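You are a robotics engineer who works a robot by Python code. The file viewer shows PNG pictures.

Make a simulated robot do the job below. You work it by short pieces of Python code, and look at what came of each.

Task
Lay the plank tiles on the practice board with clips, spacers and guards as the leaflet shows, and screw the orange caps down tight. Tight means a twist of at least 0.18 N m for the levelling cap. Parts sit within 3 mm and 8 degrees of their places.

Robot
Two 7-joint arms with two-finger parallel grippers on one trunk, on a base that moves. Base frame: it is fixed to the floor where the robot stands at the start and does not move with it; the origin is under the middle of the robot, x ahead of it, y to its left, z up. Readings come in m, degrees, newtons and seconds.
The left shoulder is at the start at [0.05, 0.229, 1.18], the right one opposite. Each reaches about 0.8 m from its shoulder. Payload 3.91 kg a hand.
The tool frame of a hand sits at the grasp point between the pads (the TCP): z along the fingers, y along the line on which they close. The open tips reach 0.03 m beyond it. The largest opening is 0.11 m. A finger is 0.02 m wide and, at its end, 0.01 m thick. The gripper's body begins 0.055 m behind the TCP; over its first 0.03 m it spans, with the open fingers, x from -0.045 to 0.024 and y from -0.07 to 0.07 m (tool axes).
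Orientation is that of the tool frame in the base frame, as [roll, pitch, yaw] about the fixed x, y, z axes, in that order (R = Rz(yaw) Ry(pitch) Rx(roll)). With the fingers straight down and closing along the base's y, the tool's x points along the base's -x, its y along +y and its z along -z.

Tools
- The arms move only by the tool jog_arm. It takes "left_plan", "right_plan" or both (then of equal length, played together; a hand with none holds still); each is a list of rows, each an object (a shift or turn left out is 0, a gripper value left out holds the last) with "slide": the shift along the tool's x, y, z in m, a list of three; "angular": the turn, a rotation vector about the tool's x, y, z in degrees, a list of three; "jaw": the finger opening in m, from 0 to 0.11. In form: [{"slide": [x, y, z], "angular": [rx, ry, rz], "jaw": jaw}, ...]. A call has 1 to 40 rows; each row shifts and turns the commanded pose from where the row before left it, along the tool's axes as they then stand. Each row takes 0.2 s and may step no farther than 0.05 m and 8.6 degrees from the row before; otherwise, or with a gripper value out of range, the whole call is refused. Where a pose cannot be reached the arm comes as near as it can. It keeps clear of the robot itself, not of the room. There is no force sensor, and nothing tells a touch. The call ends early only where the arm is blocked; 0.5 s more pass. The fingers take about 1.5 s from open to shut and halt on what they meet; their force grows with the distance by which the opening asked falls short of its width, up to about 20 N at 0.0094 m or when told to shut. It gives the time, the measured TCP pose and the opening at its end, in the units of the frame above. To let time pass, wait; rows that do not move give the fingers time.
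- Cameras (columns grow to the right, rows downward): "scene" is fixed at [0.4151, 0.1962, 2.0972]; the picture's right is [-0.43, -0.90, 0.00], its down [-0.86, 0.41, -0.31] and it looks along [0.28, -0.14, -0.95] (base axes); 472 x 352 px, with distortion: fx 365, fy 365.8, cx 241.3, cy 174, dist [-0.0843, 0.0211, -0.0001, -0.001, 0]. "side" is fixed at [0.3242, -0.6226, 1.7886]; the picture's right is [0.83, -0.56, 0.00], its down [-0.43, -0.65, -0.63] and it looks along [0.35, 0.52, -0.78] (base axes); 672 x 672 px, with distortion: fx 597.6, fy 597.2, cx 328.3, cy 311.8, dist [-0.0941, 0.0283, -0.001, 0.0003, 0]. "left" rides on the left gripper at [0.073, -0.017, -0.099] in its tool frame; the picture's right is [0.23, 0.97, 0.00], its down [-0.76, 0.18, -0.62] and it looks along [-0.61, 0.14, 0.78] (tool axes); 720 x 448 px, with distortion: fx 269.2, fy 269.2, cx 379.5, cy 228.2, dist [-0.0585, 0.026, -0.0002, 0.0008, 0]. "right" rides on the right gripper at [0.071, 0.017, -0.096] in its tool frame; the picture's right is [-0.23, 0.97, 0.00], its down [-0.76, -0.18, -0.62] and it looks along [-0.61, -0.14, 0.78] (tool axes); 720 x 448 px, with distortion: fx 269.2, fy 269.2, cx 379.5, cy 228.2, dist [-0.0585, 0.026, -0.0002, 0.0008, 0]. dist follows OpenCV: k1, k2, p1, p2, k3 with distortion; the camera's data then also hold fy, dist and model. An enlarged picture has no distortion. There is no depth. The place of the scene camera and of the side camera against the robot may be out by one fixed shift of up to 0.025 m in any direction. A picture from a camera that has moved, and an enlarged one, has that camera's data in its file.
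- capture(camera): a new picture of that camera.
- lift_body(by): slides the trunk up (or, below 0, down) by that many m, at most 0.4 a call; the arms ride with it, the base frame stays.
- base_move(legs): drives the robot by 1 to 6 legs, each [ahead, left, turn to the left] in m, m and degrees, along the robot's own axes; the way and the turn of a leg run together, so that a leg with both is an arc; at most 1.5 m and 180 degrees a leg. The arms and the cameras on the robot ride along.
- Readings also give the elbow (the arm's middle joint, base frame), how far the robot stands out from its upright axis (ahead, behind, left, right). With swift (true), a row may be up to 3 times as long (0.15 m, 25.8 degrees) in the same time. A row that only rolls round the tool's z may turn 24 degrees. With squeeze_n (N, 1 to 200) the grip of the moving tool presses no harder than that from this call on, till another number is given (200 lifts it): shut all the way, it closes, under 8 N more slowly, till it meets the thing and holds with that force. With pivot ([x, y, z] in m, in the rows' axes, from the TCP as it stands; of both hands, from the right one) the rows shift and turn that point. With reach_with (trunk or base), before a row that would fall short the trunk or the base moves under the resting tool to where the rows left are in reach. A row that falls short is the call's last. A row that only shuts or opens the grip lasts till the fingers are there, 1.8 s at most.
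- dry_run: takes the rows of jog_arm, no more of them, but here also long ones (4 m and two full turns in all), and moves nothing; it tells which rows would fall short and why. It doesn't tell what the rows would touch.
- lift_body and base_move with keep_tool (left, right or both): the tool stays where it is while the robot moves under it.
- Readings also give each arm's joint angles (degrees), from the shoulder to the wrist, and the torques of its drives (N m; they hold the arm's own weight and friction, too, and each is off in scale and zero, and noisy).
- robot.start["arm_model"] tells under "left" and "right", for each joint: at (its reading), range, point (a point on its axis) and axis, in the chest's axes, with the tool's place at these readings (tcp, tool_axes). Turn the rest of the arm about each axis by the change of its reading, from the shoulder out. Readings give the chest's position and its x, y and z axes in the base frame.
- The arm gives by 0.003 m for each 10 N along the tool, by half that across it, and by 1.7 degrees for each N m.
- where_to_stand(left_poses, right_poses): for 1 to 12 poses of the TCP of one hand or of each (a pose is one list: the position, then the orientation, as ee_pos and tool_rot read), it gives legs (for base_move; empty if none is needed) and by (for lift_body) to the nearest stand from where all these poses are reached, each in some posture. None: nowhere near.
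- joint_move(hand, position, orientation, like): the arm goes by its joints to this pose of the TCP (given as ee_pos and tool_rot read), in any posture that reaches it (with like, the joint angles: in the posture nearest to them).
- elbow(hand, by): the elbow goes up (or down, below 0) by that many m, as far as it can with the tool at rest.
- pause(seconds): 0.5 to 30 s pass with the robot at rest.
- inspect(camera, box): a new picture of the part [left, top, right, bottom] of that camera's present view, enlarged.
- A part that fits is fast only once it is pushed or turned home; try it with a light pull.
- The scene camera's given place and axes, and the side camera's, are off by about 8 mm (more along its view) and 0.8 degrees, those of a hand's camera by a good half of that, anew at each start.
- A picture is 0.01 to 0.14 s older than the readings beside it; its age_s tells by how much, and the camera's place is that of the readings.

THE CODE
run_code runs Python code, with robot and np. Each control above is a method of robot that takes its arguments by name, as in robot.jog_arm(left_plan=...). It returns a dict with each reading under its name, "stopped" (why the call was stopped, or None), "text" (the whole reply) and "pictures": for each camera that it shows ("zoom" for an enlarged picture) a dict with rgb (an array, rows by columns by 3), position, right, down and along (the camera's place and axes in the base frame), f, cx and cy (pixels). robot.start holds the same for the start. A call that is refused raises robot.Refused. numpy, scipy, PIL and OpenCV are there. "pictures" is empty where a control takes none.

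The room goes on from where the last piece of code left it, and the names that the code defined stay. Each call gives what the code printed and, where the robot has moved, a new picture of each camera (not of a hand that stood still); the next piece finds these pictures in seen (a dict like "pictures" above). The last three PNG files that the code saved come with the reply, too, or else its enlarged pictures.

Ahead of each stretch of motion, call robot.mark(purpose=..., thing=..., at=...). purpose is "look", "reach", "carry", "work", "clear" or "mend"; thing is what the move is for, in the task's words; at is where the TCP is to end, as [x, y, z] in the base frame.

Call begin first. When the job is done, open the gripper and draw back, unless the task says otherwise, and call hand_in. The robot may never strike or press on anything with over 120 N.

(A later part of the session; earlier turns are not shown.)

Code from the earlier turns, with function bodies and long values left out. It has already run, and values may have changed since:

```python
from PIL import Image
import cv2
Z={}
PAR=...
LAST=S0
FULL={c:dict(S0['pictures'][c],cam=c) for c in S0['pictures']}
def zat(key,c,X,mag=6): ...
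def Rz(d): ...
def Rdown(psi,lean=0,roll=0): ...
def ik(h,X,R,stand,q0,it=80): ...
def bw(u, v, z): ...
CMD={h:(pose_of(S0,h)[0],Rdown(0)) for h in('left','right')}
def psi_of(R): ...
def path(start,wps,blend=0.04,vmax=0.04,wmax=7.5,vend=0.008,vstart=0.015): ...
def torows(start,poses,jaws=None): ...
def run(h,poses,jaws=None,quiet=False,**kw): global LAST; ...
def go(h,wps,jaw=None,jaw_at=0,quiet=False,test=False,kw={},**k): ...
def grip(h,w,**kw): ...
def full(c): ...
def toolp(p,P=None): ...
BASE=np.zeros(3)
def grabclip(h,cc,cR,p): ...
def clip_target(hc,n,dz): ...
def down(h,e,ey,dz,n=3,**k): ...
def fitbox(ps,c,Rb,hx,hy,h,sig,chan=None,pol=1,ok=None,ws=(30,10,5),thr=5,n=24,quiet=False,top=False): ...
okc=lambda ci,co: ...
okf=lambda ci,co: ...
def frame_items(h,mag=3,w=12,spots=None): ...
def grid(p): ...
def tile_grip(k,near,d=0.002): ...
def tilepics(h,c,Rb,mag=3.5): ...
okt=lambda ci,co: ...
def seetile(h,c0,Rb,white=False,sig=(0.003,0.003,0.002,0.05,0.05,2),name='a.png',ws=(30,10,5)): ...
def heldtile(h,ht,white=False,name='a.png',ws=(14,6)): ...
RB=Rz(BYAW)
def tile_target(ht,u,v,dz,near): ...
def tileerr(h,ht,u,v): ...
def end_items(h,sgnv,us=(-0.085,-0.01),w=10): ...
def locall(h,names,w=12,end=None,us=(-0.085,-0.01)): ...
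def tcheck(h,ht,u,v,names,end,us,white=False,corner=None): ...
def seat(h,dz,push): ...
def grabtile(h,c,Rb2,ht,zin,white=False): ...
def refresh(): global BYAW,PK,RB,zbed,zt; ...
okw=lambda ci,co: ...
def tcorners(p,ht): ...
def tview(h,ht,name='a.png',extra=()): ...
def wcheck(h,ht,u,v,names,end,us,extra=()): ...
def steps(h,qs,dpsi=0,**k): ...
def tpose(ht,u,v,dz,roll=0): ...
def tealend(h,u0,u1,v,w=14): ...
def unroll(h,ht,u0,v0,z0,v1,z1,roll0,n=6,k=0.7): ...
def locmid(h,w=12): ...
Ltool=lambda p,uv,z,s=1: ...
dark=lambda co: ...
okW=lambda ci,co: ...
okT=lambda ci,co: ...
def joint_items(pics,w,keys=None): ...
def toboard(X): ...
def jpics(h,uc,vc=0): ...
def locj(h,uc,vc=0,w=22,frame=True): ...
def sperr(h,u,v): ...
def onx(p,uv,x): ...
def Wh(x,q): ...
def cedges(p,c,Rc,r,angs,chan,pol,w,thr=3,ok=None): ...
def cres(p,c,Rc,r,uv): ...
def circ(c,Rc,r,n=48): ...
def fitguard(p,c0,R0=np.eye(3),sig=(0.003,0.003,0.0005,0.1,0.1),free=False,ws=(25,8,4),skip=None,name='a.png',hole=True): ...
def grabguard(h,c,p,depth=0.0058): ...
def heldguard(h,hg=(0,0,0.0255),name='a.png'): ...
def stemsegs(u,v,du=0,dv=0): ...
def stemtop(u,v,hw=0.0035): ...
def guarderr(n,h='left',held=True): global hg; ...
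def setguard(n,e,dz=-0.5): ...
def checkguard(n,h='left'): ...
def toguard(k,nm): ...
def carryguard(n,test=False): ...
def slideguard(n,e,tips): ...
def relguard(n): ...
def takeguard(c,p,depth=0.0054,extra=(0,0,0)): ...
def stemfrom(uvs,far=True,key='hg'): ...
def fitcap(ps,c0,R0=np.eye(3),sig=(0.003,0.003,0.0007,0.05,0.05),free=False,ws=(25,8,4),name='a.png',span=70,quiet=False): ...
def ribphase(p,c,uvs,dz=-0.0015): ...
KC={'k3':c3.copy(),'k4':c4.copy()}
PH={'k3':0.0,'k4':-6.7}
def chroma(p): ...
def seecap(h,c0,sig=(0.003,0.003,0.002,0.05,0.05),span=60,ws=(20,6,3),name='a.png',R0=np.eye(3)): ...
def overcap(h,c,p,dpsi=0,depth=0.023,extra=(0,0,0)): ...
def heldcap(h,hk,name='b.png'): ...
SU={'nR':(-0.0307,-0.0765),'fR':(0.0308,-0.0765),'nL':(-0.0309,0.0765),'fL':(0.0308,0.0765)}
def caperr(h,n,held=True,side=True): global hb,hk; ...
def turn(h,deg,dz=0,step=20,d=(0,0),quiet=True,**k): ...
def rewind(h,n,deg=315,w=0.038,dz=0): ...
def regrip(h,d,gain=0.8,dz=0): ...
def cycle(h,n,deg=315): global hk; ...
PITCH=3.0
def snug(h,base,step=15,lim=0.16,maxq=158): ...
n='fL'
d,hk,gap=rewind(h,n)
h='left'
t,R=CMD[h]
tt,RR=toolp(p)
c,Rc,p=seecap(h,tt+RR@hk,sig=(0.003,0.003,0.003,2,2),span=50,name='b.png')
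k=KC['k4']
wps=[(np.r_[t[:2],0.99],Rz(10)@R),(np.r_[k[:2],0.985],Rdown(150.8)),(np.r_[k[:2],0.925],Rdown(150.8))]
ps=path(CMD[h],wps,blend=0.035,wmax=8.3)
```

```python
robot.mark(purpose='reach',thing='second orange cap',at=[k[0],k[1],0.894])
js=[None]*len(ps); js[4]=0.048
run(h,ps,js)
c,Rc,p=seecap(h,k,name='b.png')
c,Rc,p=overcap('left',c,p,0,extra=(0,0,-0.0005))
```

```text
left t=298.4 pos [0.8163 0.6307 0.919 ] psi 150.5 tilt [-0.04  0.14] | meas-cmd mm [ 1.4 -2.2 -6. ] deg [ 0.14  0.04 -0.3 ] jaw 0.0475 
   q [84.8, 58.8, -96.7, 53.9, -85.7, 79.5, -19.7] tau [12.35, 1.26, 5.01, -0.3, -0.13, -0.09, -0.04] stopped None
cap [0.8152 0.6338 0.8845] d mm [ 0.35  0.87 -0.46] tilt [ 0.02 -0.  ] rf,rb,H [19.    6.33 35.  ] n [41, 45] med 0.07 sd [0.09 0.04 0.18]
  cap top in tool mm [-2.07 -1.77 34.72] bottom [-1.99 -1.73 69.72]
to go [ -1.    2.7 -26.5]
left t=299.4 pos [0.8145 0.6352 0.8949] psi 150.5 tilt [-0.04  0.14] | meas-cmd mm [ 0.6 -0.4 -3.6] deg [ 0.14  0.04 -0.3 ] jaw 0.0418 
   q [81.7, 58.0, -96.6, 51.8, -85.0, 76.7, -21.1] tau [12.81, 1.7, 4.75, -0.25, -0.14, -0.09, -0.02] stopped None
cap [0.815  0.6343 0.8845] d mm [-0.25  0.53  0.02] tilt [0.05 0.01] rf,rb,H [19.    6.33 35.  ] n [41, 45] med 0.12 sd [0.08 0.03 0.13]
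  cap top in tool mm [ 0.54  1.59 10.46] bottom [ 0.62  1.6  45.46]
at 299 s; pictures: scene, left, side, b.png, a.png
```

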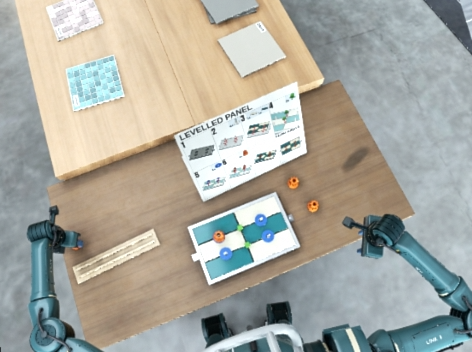

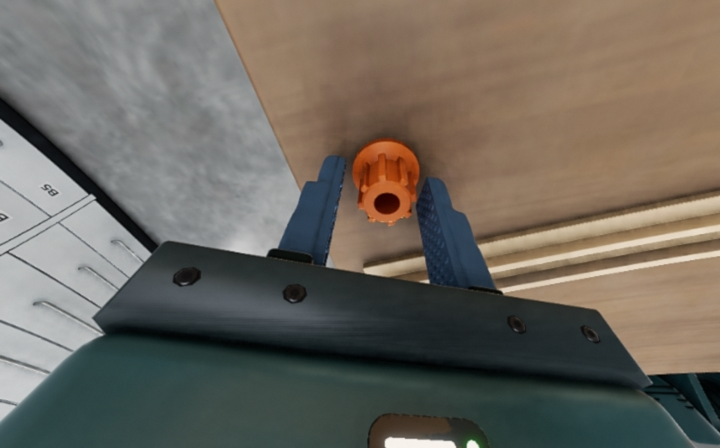

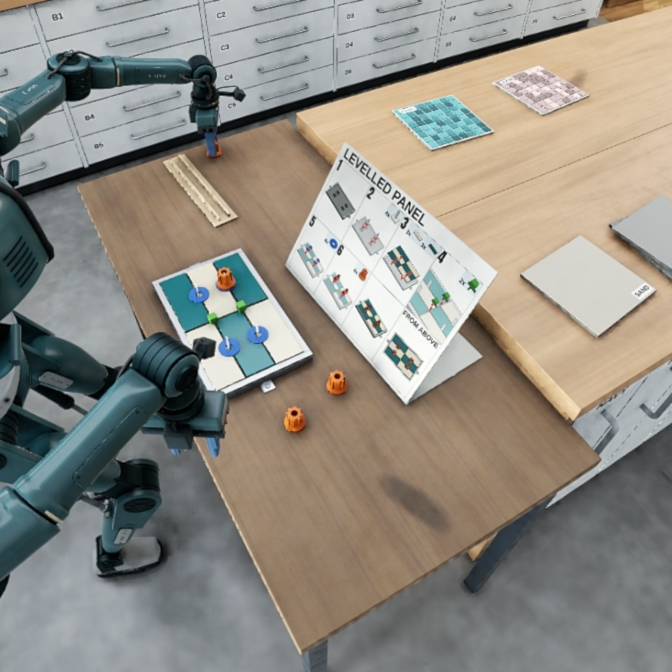

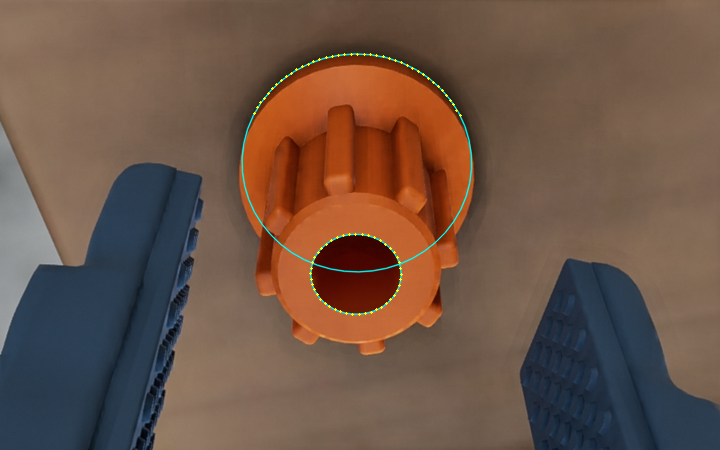

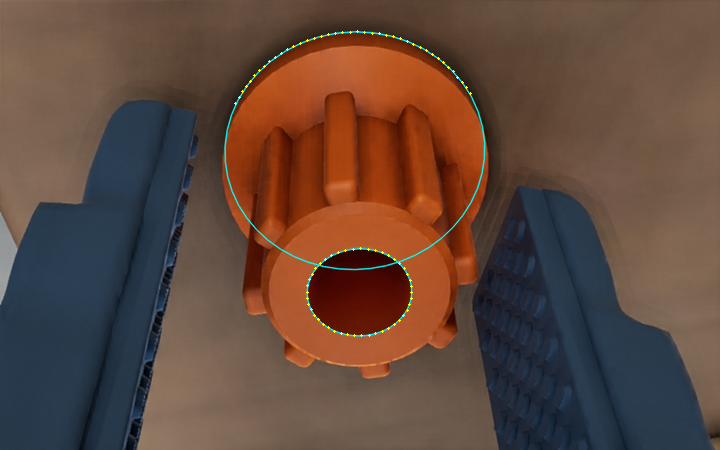

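```python
grip('left',0.0)
hk,hb=heldcap('left',(0.0005,0,0.0104),'a.png')
h='left'; t,R=CMD[h]; n='nL'
X=bw(*SU[n],0.959)
wps=[(np.r_[t[:2],0.985],Rdown(158)),(np.r_[X[:2],0.995],Rdown(238)),(X,Rdown(238))]
robot.mark(purpose='carry',thing='second orange cap onto the near left stem',at=list(bw(*SU[n],0.934)))
go(h,wps,blend=0.03,vstart=0.008)
e=caperr(h,n)
```

```text
left t=300.2 pos [0.8145 0.6353 0.8949] psi 150.5 tilt [-0.04  0.14] | meas-cmd mm [ 0.6 -0.3 -3.6] deg [ 0.14  0.04 -0.3 ] jaw 0.026 
   q [81.8, 58.0, -96.6, 51.8, -85.1, 76.6, -21.1] tau [12.68, 1.42, 4.75, -0.3, -0.07, -0.01, -0.08] stopped None
cap [0.8161 0.6356 0.8847] d mm [ 0.41 -0.18  0.14] tilt [-0.05  0.15] rf,rb,H [19.    6.33 35.  ] n [31, 45] med 0.06 sd [0.14 0.04 0.22]
  cap top in tool mm [ 0.94 -0.04 10.26] bottom [ 0.88  0.03 45.26]
left t=304.7 pos [0.5591 0.1812 0.9566] psi -122.0 tilt [ 0.06 -0.28] | meas-cmd mm [ 0.3  1.2 -2.4] deg [-0.28 -0.06  0.  ] jaw 0.026 
   q [91.6, 21.9, -97.4, 108.0, -90.6, 82.8, 158.9] tau [13.39, -0.7, 6.27, -0.03, 0.03, 0.1, -0.13] stopped None
locate: n 95 med|r| 0.09 d mm [-0.02 -0.57 -0.69] deg [0.02 0.   0.04] sd [0.25 0.1  0.11]
held top [ 1.05 -0.03 12.66] bottom [ 1.02  0.01 47.66] | to go [-0.67 -1.01] above guard 32.84
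at 305 s; pictures: scene, left, side, b.png, a.png
```

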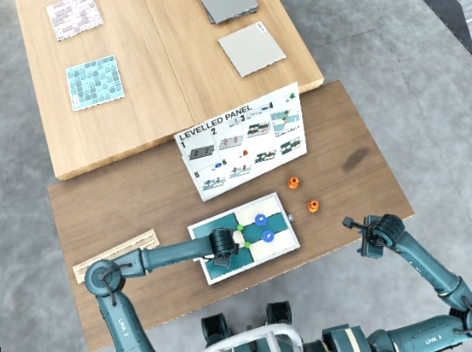

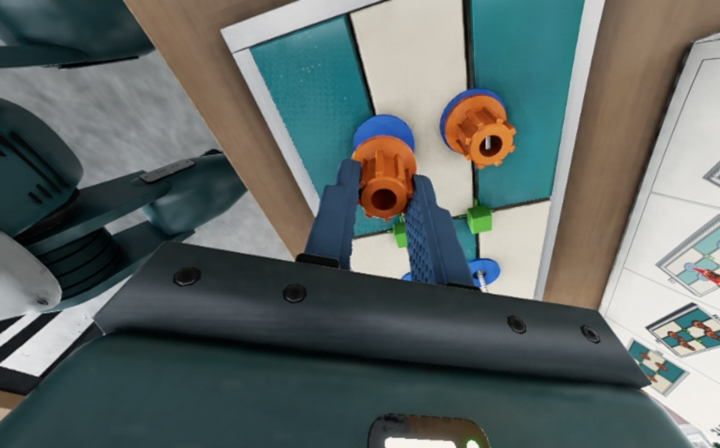

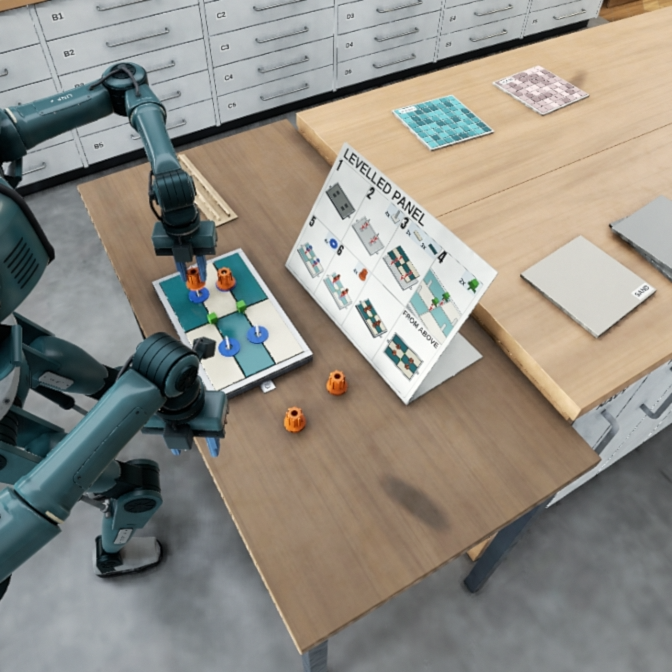

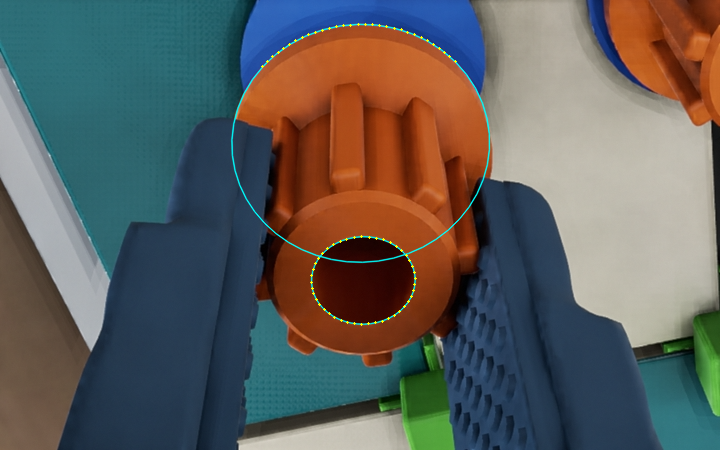

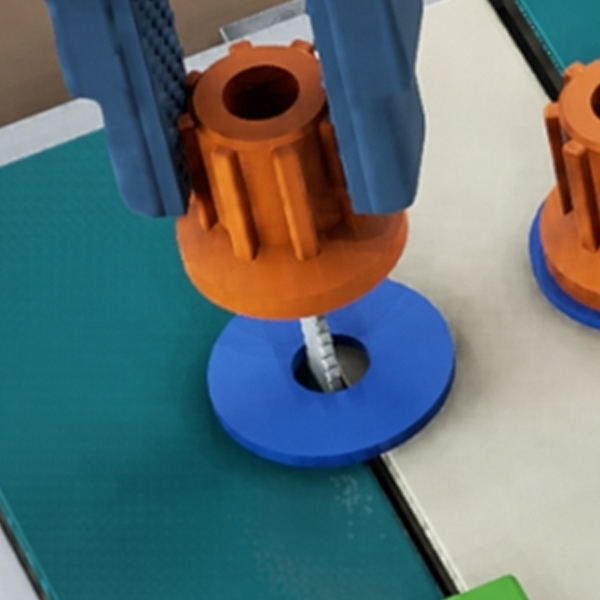

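```python
steps('left',[(-0.6,-0.9,-0.5),(-0.6,-0.9,-3),(-0.6,-0.9,-6)],0)
e=caperr('left','nL')
```

```text
left t=305.6 pos [0.5589 0.1792 0.9497] psi -122.1 tilt [ 0.12 -0.19] | meas-cmd mm [ 0.7  0.1 -3.3] deg [-0.19 -0.12 -0.1 ] jaw 0.026 
   q [91.0, 21.5, -97.9, 107.7, -91.5, 82.4, 158.9] tau [12.39, 0.44, 6.19, 0.48, -0.13, -0.07, -0.02] stopped None
locate: n 94 med|r| 0.09 d mm [ 0.38 -0.8   0.17] deg [-0.01 -0.01  0.11] sd [0.24 0.1  0.1 ]
held top [ 1.06 -0.03 12.63] bottom [ 1.05  0.01 47.63] | to go [-0.89  0.3 ] above guard 26.37
at 306 s; pictures: scene, left, side, b.png, a.png
```

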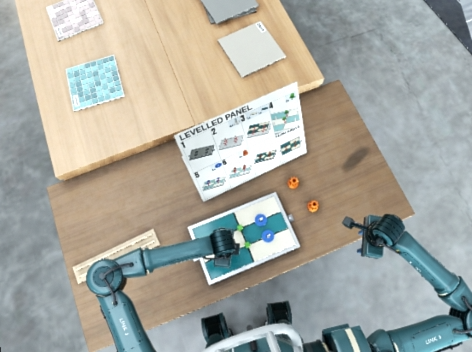

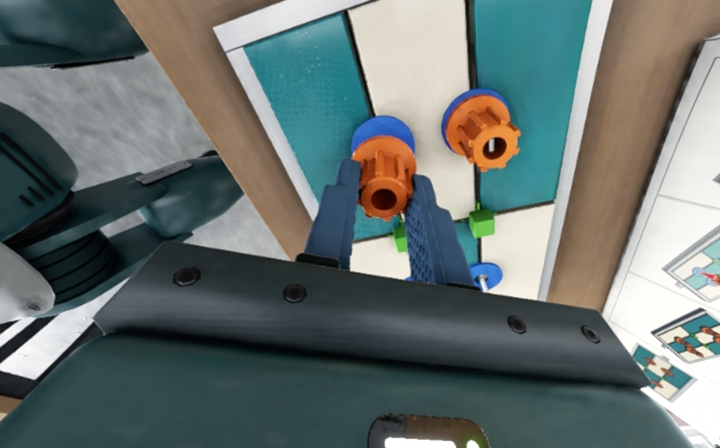

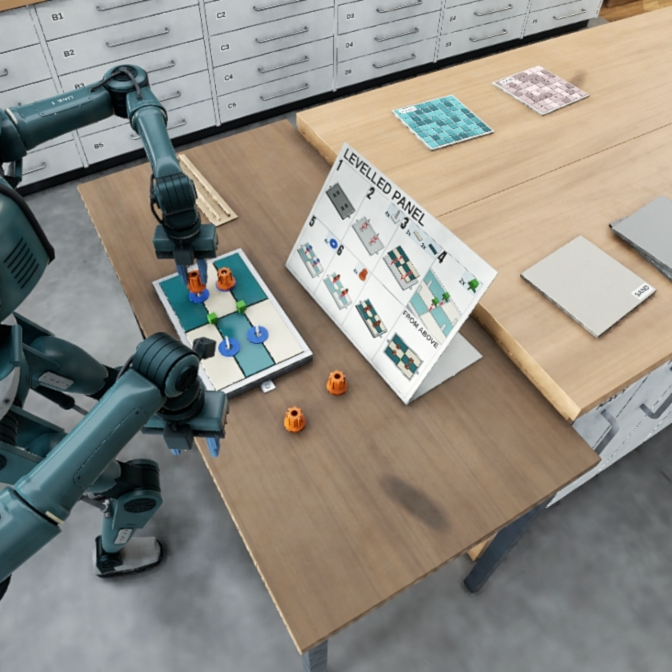

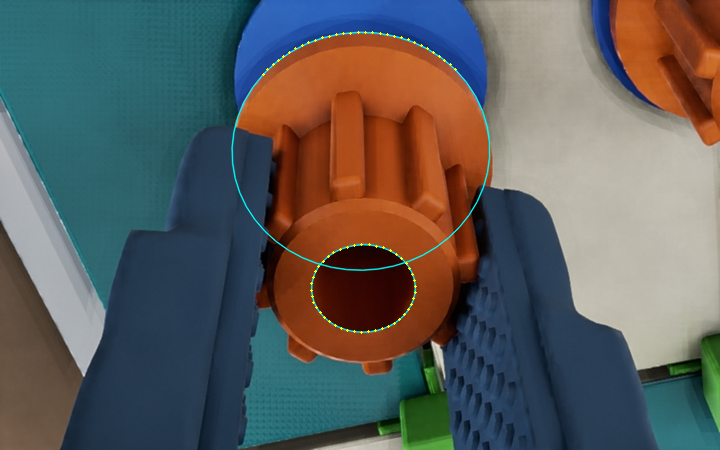

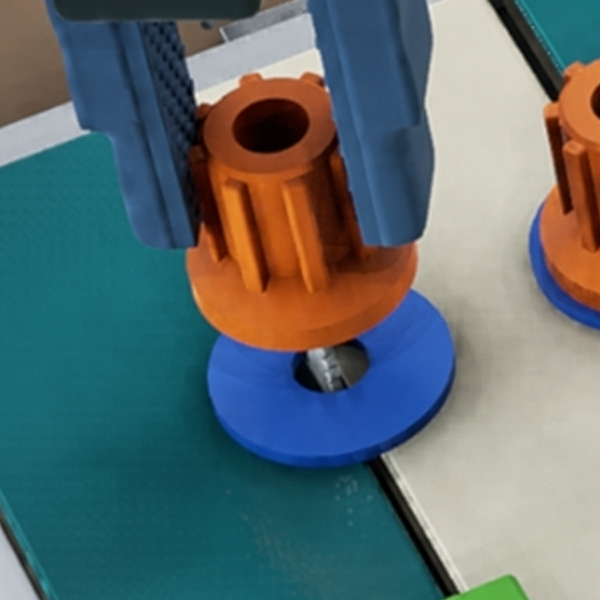

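```python
D=e[2]-12.1+2.5
steps('left',[(-0.6,0.2,-D*f) for f in (0.2,0.5,0.78,0.93,1.0)],0)
e=caperr('left','nL')
def turnp(h,deg,dz,offs,step=23,d=(0,0)):
    t,R=CMD[h]; n=int(np.ceil(abs(deg)/step-1e-9)); o=np.r_[offs[:2],0]; ax=t+R@o; dd=RB@np.r_[d[0],d[1],0]*1e-3
    ps=[]
    for i in range(1,n+1):
        Ri=Rz(-deg*i/n)@R; ps.append((ax-Ri@o+(dd+np.array([0,0,-dz*1e-3]))*(i/n),Ri))
    return ps
```

```text
left t=306.8 pos [0.5578 0.1788 0.9353] psi -121.9 tilt [0.14 0.03] | meas-cmd mm [ 0.2 -0.6 -0.9] deg [ 0.03 -0.14  0.1 ] jaw 0.026 
   q [89.6, 21.1, -99.0, 107.3, -93.2, 81.4, 159.3] tau [10.39, -1.47, 5.48, 0.2, 0.07, -0.59, -0.14] stopped None
locate: n 94 med|r| 0.09 d mm [ 0.27 -0.12  0.53] deg [-0.07  0.   -0.03] sd [0.23 0.09 0.1 ]
held top [ 1.06 -0.03 12.62] bottom [ 1.14 -0.   47.62] | to go [-0.02  0.44] above guard 12.54
at 307 s; pictures: scene, left, side, b.png, a.png
```

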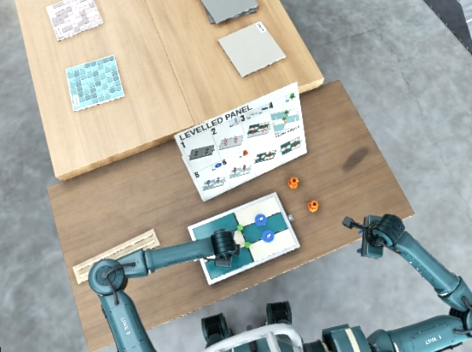

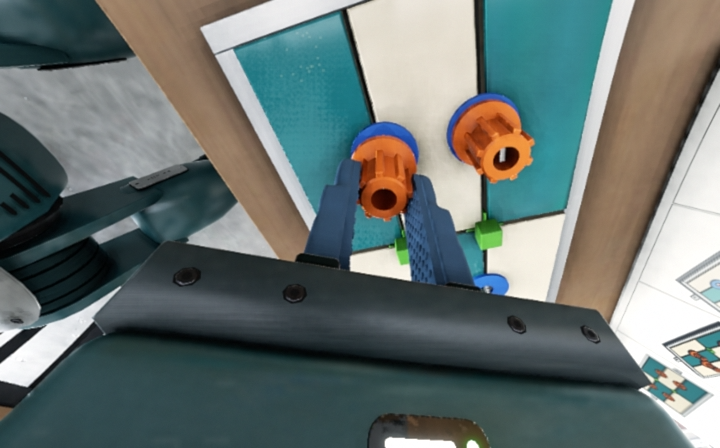

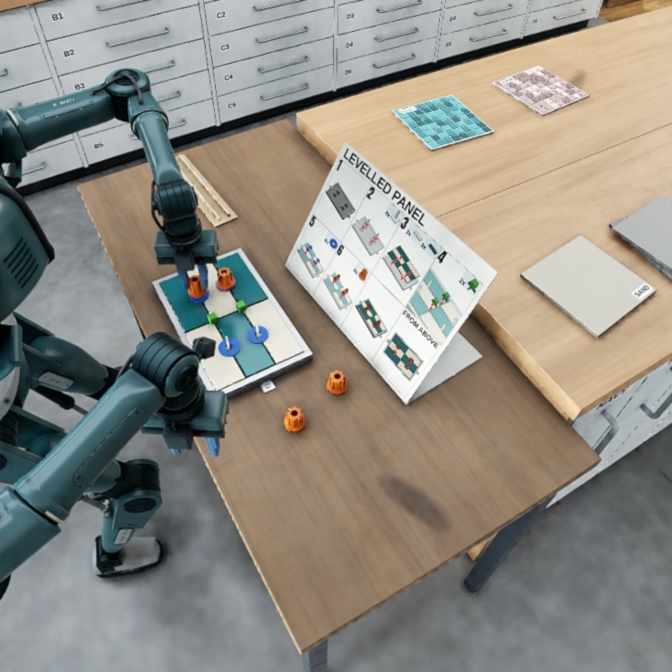

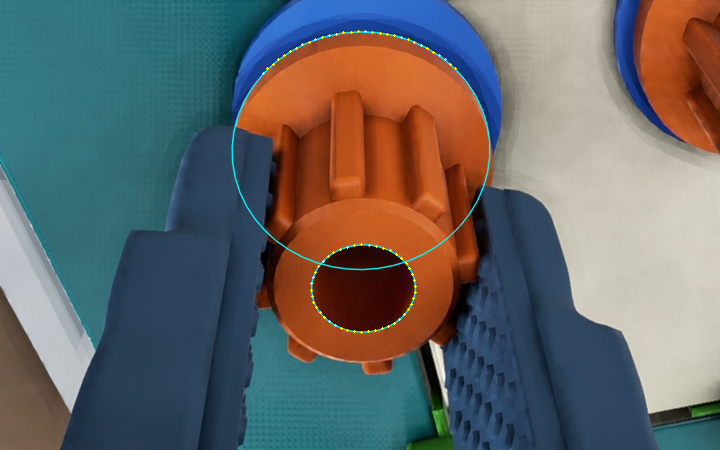

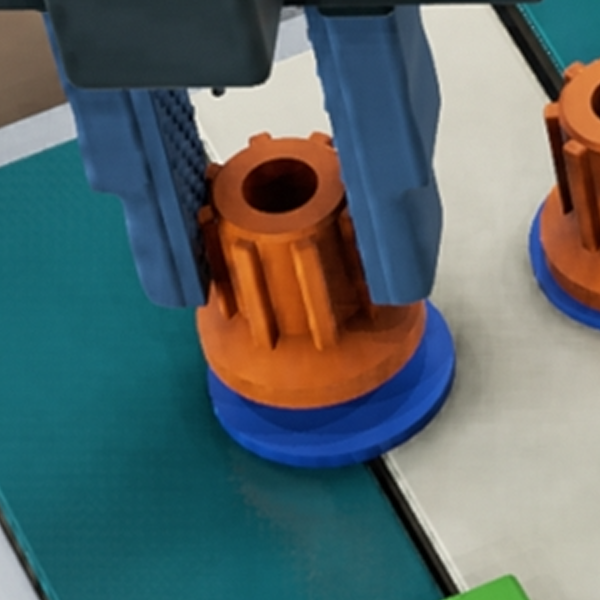

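```python
robot.mark(purpose='work',thing='screw the second orange cap down',at=list(bw(*SU['nL'],0.921)))
ps=turnp('left',315,1.5,hb)
try: run('left',ps)
except robot.Refused as ex:
    print('refused',ex)
e=caperr('left','nL')
```

```text
left t=310.1 pos [0.558  0.1796 0.9329] psi -77.2 tilt [ 0.38 -0.32] | meas-cmd mm [-0.5  0.4 -1.8] deg [-0.32 -0.38 -0.2 ] jaw 0.026 
   q [92.8, 20.7, -103.3, 107.5, -91.6, 77.2, -155.7] tau [10.91, -0.3, 5.09, 1.07, 0.32, -0.07, -0.12] stopped None
locate: n 89 med|r| 0.10 d mm [ 0.57 -0.46  0.34] deg [0.03 0.02 0.1 ] sd [0.17 0.11 0.19]
held top [ 1.13 -0.04 12.49] bottom [ 1.17 -0.14 47.49] | to go [ 0.28 -0.11] above guard 10.13
at 310 s; pictures: scene, left, side, b.png, a.png
```

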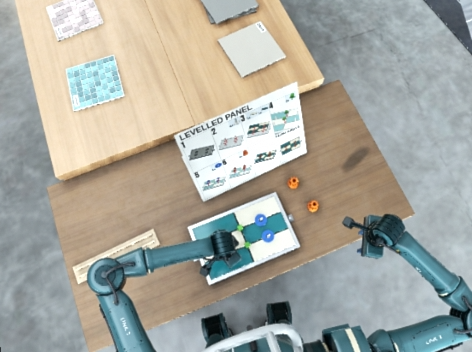

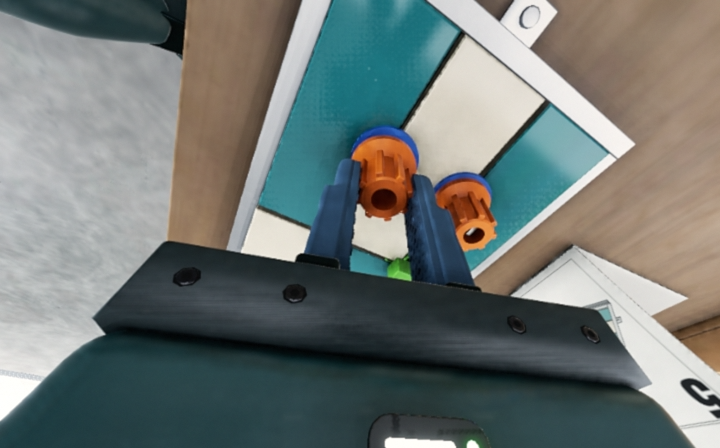

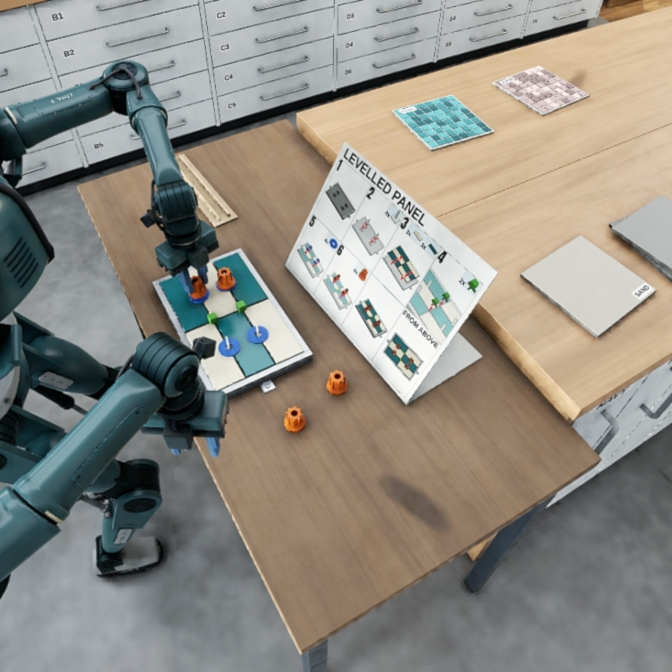

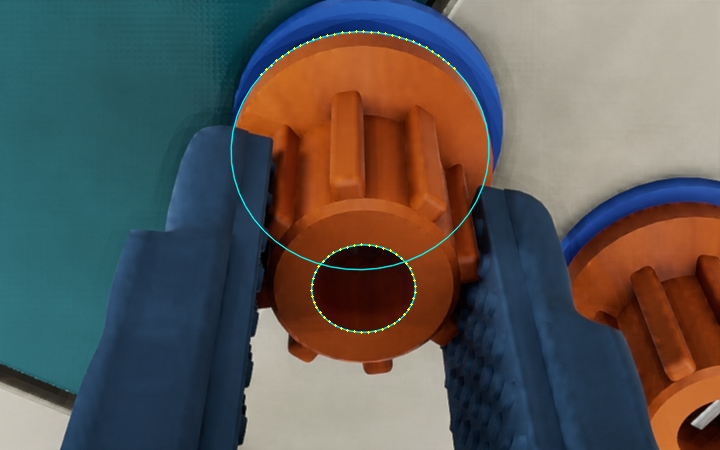

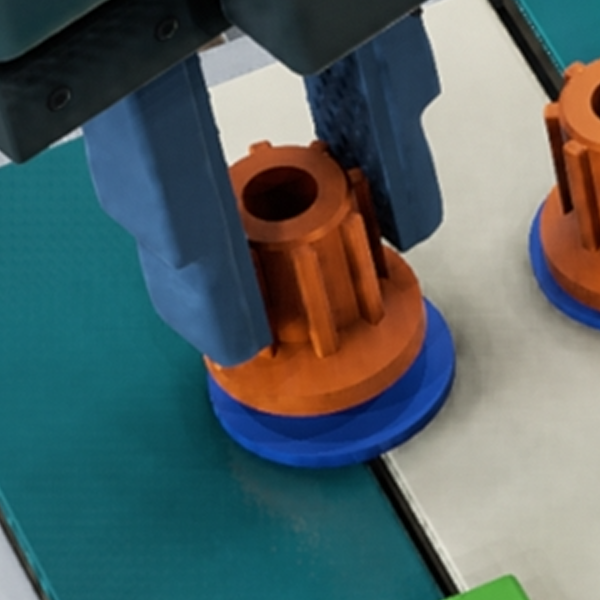

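```python
def cycle(h,n,deg=315,dz=0):
    global hk
    d,hk,gap=rewind(h,n,dz=dz); print('  offset',d[:2].round(2))
    assert np.hypot(d[0],d[1])<2.5 and 0.0045<hk[2]<0.014
    regrip(h,d); hk[:2]=0
    turn(h,deg,PITCH*deg/360,step=23)
    return caperr(h,n)
hk[2]=0.0100
for i in range(3):
    e=cycle('left','nL',dz=1.5 if i==0 else 0); assert abs(LAST['left_joint torques'][6])<0.22
    if e[2]<4.0: break
```

```text
t=314.1 psi -121.9 meas-cmd [-0.8  0.8 -3.4] rot [0.  0.  0.1] jaw 0.0384 q [88.0, 21.3, -99.3, 107.0, -94.8, 80.8, 159.1] tau [13.29, 0.1, 6.11, 0.81, -0.1, -0.05, -0.04]
locate: n 91 med|r| 0.08 d mm [ 0.3  -0.89 -0.92] deg [-0.05  0.    0.04] sd [0.22 0.08 0.1 ]
cap [0.5589 0.1801 0.9211] d mm [0.33 0.74 0.92] tilt [ 0.04 -0.06] rf,rb,H [19.    6.33 35.  ] n [34, 45] med 0.08 sd [0.05 0.14 0.21]
  cap top in tool mm [ 0.8  -0.11  9.08] bottom [ 0.9  -0.12 44.08]
  cap bottom on board [-30.81  76.66 886.09] above guard 10.10
  offset [0.3  0.76]
jaw 0.0263 tau7 -0.05
t=318.0 psi -77.2 meas-cmd [-0.   0.2 -3.6] rot [-0.32 -0.38 -0.2 ] jaw 0.0263 q [92.3, 20.7, -104.2, 107.5, -92.5, 76.4, -155.5] tau [12.6, -0.28, 5.63, 1.28, 0.53, -0.02, -0.06]
locate: n 89 med|r| 0.09 d mm [ 0.15  0.08 -0.08] deg [0.02 0.02 0.02] sd [0.17 0.1  0.19]
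held top [ 0.74 -0.    9.1 ] bottom [ 0.78 -0.19 44.1 ] | to go [ 0.3  -0.73] above guard 7.83
t=321.8 psi -122.1 meas-cmd [-0.7  0.7 -2.2] rot [-0.24 -0.2  -0.1 ] jaw 0.0383 q [88.1, 21.4, -99.5, 107.4, -95.0, 80.6, 159.3] tau [13.08, 0.25, 6.49, 0.28, 0.06, 0.03, -0.13]
locate: n 90 med|r| 0.09 d mm [ 0.17 -0.51  0.01] deg [0.03 0.   0.07] sd [0.22 0.08 0.1 ]
cap [0.559  0.1807 0.9185] d mm [ 1.15  0.82 -1.45] tilt [ 0.02 -0.01] rf,rb,H [19.    6.33 35.  ] n [34, 45] med 0.08 sd [0.05 0.14 0.22]
  cap top in tool mm [ 1.31  0.53 10.56] bottom [ 1.4   0.35 45.56]
  cap bottom on board [-30.78  77.2  883.49] above guard 7.51
  offset [1.13 0.86]
jaw 0.0266 tau7 -0.13
t=325.7 psi -77.5 meas-cmd [-0.4 -0.1 -1.6] rot [-0.17 -0.14 -0.5 ] jaw 0.0263 q [91.8, 20.6, -104.1, 106.8, -92.3, 76.5, -156.2] tau [11.32, 0.11, 5.52, 0.32, -0.11, -0.07, -0.13]
locate: n 89 med|r| 0.07 d mm [ 0.48 -0.2   0.13] deg [0.04 0.01 0.18] sd [0.16 0.1  0.18]
held top [ 0.04 -0.07 10.8 ] bottom [ 0.12 -0.1  45.8 ] | to go [-0.29 -0.04] above guard 4.88
t=329.7 psi -121.9 meas-cmd [-0.6 -0.4 -3.1] rot [-0.02 -0.22  0.1 ] jaw 0.0384 q [87.9, 21.3, -99.3, 106.9, -95.1, 80.9, 159.0] tau [12.32, -0.75, 6.36, 0.49, -0.06, -0.04, -0.08]
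locate: n 89 med|r| 0.07 d mm [ 0.44 -1.08 -0.13] deg [-0.03  0.    0.01] sd [0.22 0.07 0.1 ]
cap [0.5593 0.1801 0.9159] d mm [-0.3   0.43  1.35] tilt [-0.   -0.03] rf,rb,H [19.    6.33 35.  ] n [34, 45] med 0.08 sd [0.05 0.14 0.22]
  cap top in tool mm [ 0.21 -0.47  9.45] bottom [ 0.19 -0.6  44.45]
  cap bottom on board [-30.44  76.64 880.86] above guard 4.88
  offset [-0.27  0.39]
jaw 0.0265 tau7 -0.11
t=333.4 psi -77.1 meas-cmd [-1.   0.2 -2.4] rot [-0.29 -0.07 -0.1 ] jaw 0.0259 q [92.5, 20.6, -104.8, 107.0, -92.0, 75.7, -155.8] tau [12.85, -0.51, 5.91, 0.17, 0.02, 0.21, -0.03]
locate: n 89 med|r| 0.09 d mm [ 1.02 -0.37 -0.69] deg [0.02 0.02 0.12] sd [0.16 0.09 0.18]
held top [0.57 0.06 9.3 ] bottom [ 0.43 -0.34 44.3 ] | to go [-0.42 -0.37] above guard 2.60
at 333 s; pictures: scene, left, side, b.png, a.png
```

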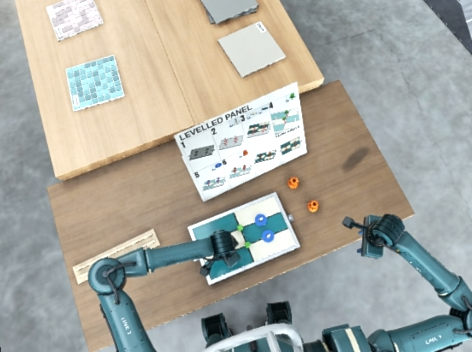

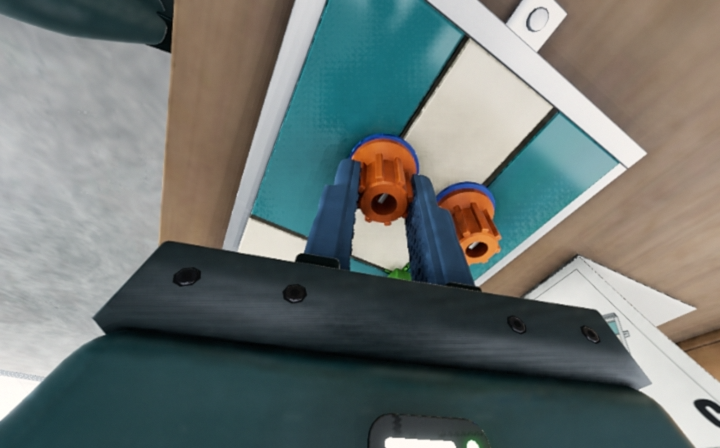

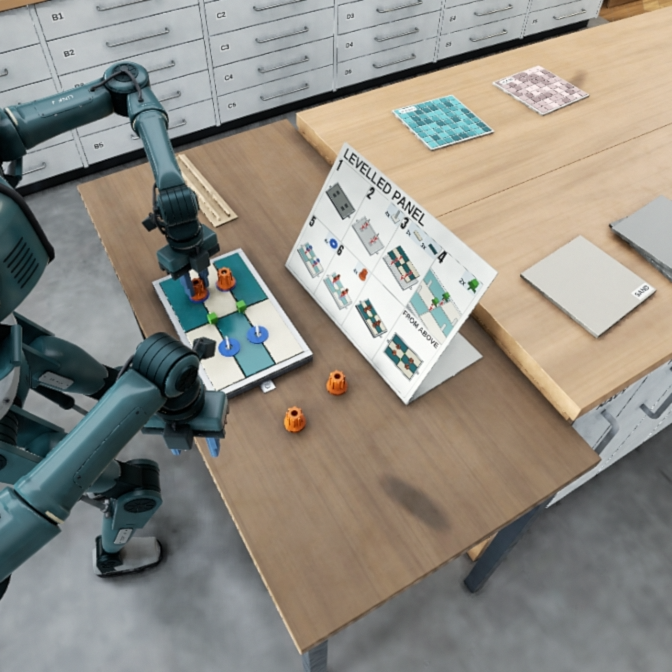

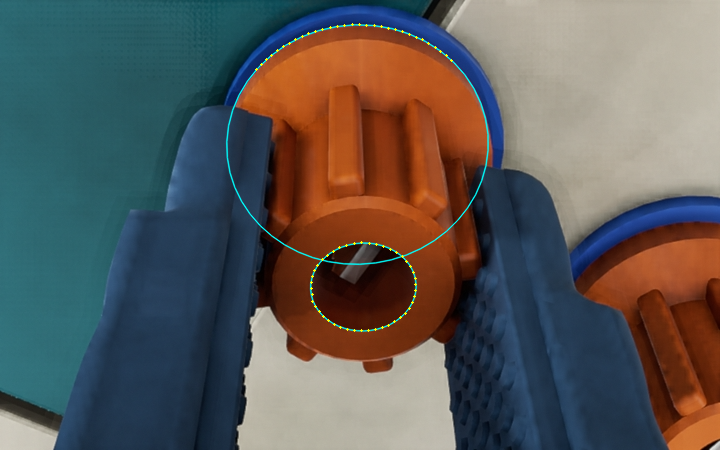

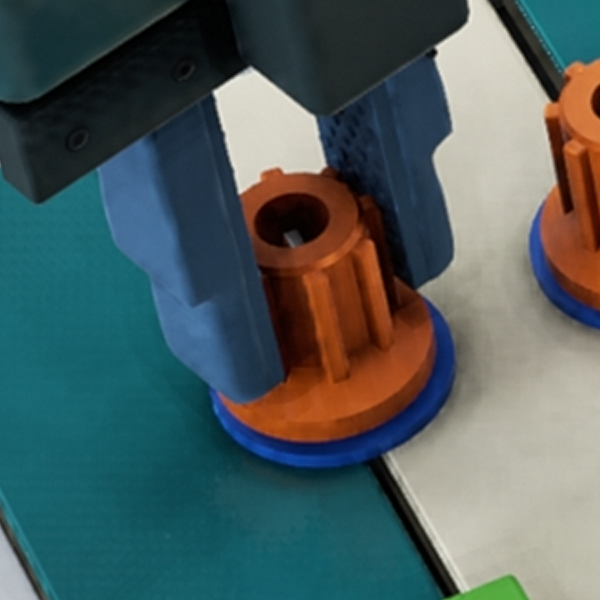

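```python
def finish(h,n,base,deg=270,first=185,lim=0.30):
    global hk
    d,hk,gap=rewind(h,n,deg=deg); print('  offset',d[:2].round(2))
    assert np.hypot(d[0],d[1])<2.5
    regrip(h,d); hk[:2]=0
    f=first+(gap-2.3)*120; print('first',f)
    turn(h,f,min(PITCH*f/360,gap-1.0),step=23)
    sg=-1 if h=='left' else 1; ok=False
    while True:
        tq=sg*(LAST[h+'_joint torques'][6]-base)
        if tq>lim: ok=True; break
        st=12 if tq<0.15 else 8
        if sg*LAST[h+'_joint angles'][6]+st>166: break
        turn(h,st,0)
    print('tight',ok,'twist %.2f'%tq); return caperr(h,n)
e=finish('left','nL',-0.10)
```

```text
t=337.3 psi -167.0 meas-cmd [-3.3  0.2 -4.1] rot [-0.17 -0.14 -0.  ] jaw 0.0381 q [87.8, 21.2, -100.6, 107.1, -95.5, 79.5, 114.4] tau [12.76, -0.51, 6.27, 0.92, -0.09, -0.01, -0.02]
locate: n 73 med|r| 0.07 d mm [ 1.01 -1.33  0.14] deg [-0.05  0.01  0.01] sd [0.35 0.24 0.29]
cap [0.5595 0.18   0.9137] d mm [1.65 0.36 0.15] tilt [0.08 0.02] rf,rb,H [19.    6.33 35.  ] n [34, 45] med 0.07 sd [0.13 0.07 0.21]
  cap top in tool mm [1.69 0.02 9.16] bottom [ 1.66 -0.16 44.16]
  cap bottom on board [-30.22  76.61 878.67] above guard 2.69
  offset [1.63 0.46]
jaw 0.0262 tau7 -0.09
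first 231.39168160404842
t=340.7 psi -38.4 meas-cmd [-1.2 -0.5 -2.4] rot [-0.14 -0.02 -0.01] jaw 0.0273 q [91.0, 20.5, -104.5, 106.4, -93.1, 76.0, -117.4] tau [12.88, -0.56, 5.65, 0.44, 0.18, 0.38, -0.2]
t=341.3 psi -49.6 meas-cmd [-1.2 -0.6 -2.4] rot [-0.14  0.01  0.79] jaw 0.0266 q [91.0, 20.6, -104.5, 106.4, -93.1, 75.9, -128.7] tau [12.36, 0.37, 4.97, 0.68, -0.21, 0.61, -0.51]
tight True twist 0.41
locate: n 90 med|r| 0.08 d mm [ 0.41 -0.39 -0.59] deg [0.02 0.05 0.07] sd [0.1  0.12 0.24]
held top [ 1.1  -0.08  8.62] bottom [ 1.15 -0.11 43.62] | to go [-0.58 -0.71] above guard 1.14
at 341 s; pictures: scene, left, side, b.png, a.png
```

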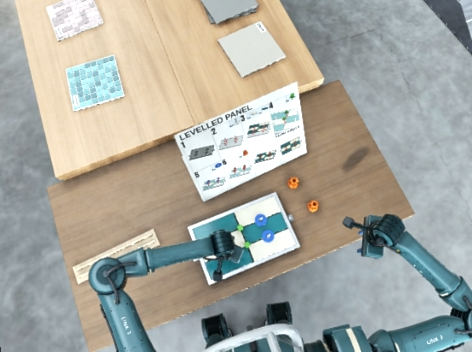

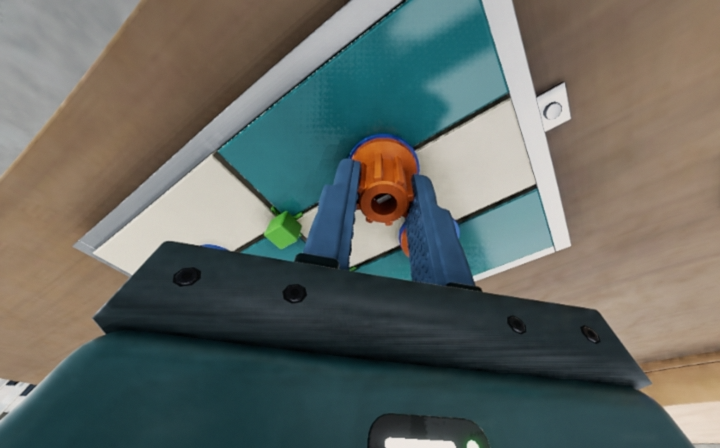

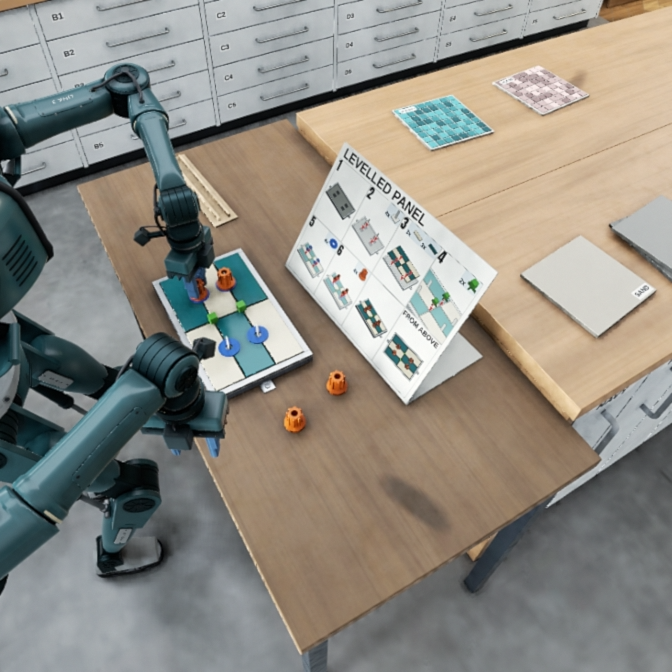

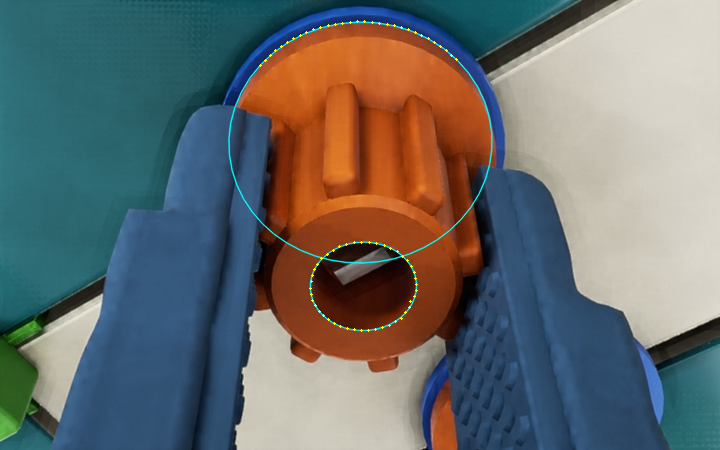

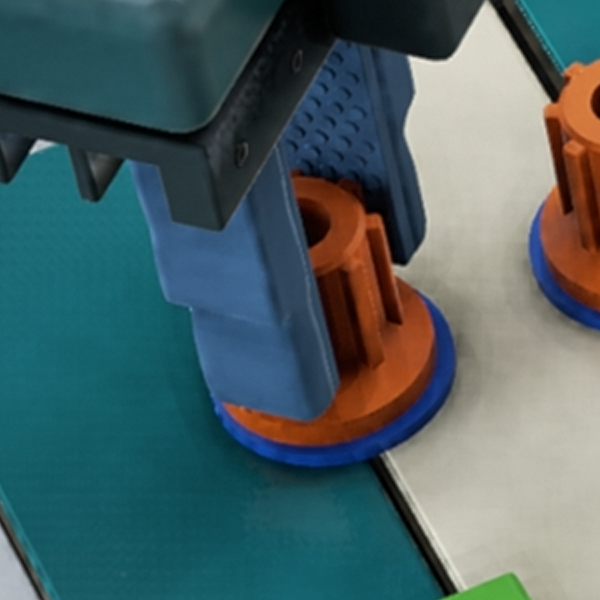

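```python
FULL['side']=full('side'); FULL['scene']=full('scene'); ims=[]
for k in('k1','k2'):
    c0=np.array(PAR[k]); c0[2]=0.8847; q=zat(k+'s','side',c0-[0,0,0.015],6); q2=zat(k+'c','scene',c0-[0,0,0.015],6)
    c,_=fitcap([q],c0,sig=(0.003,0.003,0.0003,0.05,0.05),ws=(8,3),name=None); KC[k]=c
    a=cv2.resize(q['rgb'],None,fx=3,fy=3,interpolation=cv2.INTER_CUBIC); ims.append(a[758:1258,783:1233])
Image.fromarray(np.hstack(ims)).save('a.png')
q0=LAST['right_joint angles']; print(q0,BASE,CMD['right'][0],psi_of(CMD['right'][1]))
stand=(BASE[0],BASE[1],BASE[2],1.18) if len(BASE)==3 else BASE
for nm,X,ps_ in(('k2',KC['k2']+[0,0,0.01],-55),('k1',KC['k1']+[0,0,0.01],-55),('fR',bw(*SU['fR'],0.93),0),('nR',bw(*SU['nR'],0.93),0)):
    q=q0
    for f in np.linspace(0.25,1,4): q,er,mg,pts=ik('right',CMD['right'][0]*(1-f)+f*X,Rdown(-126*(1-f)+f*ps_),stand,q)
    print(nm,ps_,q.round(0),round(er,4),round(mg),pts[3].round(2))
```

```text
cap [ 0.5761 -0.1665  0.8847] d mm [-0.25 -0.35  0.  ] tilt [-0.01  0.92] rf,rb,H [19.    6.33 35.  ] n [47, 45] med 0.20 sd [0.1  0.15 0.3 ]
cap [ 0.6812 -0.144   0.8847] d mm [-0.32 -0.37 -0.03] tilt [0.   0.42] rf,rb,H [19.    6.33 35.  ] n [47, 45] med 0.18 sd [0.13 0.16 0.3 ]
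[88.2, 89.9, -80.2, 125.5, -85.2, 96.5, -32.9] [  0.1788   0.2499 -14.8214] [ 0.3934 -0.2003  1.0315] -125.92142973105994
k2 -55 [  82.   32.  -95.   61.  -92.   79. -111.] 0.0 36 [ 0.39 -0.2   1.14]
k1 -55 [  80.   54.  -94.   91.  -96.   79. -102.] 0.0 36 [ 0.3  -0.26  1.15]
fR 0 [  89.   30. -100.   94.  -91.   80. -131.] 0.0 35 [ 0.4  -0.19  1.17]
nR 0 [  89.   36. -100.  109.  -94.   80. -122.] 0.0 35 [ 0.38 -0.21  1.17]
at 341 s; pictures: a.png
```

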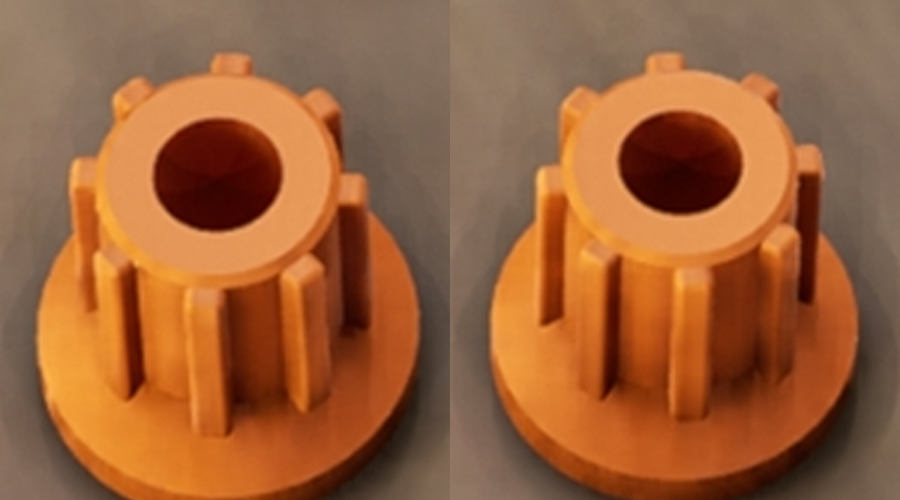

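```python
f=lambda L,x0: [((u-x0+783+0.5)/3-0.5,(v+758+0.5)/3-0.5) for u,v in L]
PH['k1']=ribphase(Z['k1s'],KC['k1'],f([(232,63),(322,101),(354,186),(304,269),(204,297),(112,259),(84,169),(132,92)],0))
PH['k2']=ribphase(Z['k2s'],KC['k2'],f([(665,62),(760,84),(809,156),(781,239),(692,278),(597,253),(550,178),(578,98)],450))
def cappsi(k,near): 
    b=PH[k]+22.5; return b+45*np.round((near-b)/45)
ps2=cappsi('k2',-60); print(ps2,cappsi('k1',-60))
h='left'; t,R=CMD[h]
robot.mark(purpose='clear',thing='second orange cap',at=[0.53,0.42,1.02])
grip(h,0.040)
pl=path(CMD['left'],[(np.r_[t[:2],1.0],Rz(8)@R),(np.array([0.53,0.42,1.02]),Rdown(20))],blend=0.035)
k=KC['k2']; pr=path(CMD['right'],[(np.r_[k[:2],0.99],Rdown(ps2)),(np.r_[k[:2],0.926],Rdown(ps2))],blend=0.035)
print(len(pl),len(pr)); N=max(len(pl),len(pr)+1)
pr=[CMD['right']]*(N-len(pr))+pr; pl=pl+[pl[-1]]*(N-len(pl))
jr=[None]*N; jr[3]=0.048
rowsl=torows(CMD['left'],pl,[None]*N); rowsr=torows(CMD['right'],pr,jr)
print(robot.dry_run(left_plan=rowsl,right_plan=rowsr)['text'])
```

```text
rib r [13.4 13.4 13.3 12.9 12.6 13.1 13.2 13.3] ang [  52.6    9.1  -35.1  -81.1 -127.6 -173.1  140.3   97.7] phase 7.9
rib r [13.3 13.4 13.3 13.1 12.9 13.  13.2 13.5] ang [  62.3   18.2  -25.7  -72.4 -118.5 -163.8  150.7  106.1] phase 17.1
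-50.39384153624253 -59.64874860591918
left t=341.9 pos [0.5607 0.1823 0.9193] psi -50.6 tilt [-0.01 -0.14] | meas-cmd mm [-0.3  1.6 -4.4] deg [-0.14  0.01 -0.21] jaw 0.0406 
   q [91.0, 20.7, -104.6, 106.4, -93.2, 75.9, -129.8] tau [12.74, 0.37, 6.23, 0.19, -0.03, 0.11, -0.03] stopped None
13 15
every row is in reach
at 342 s; pictures: scene, left, side
```

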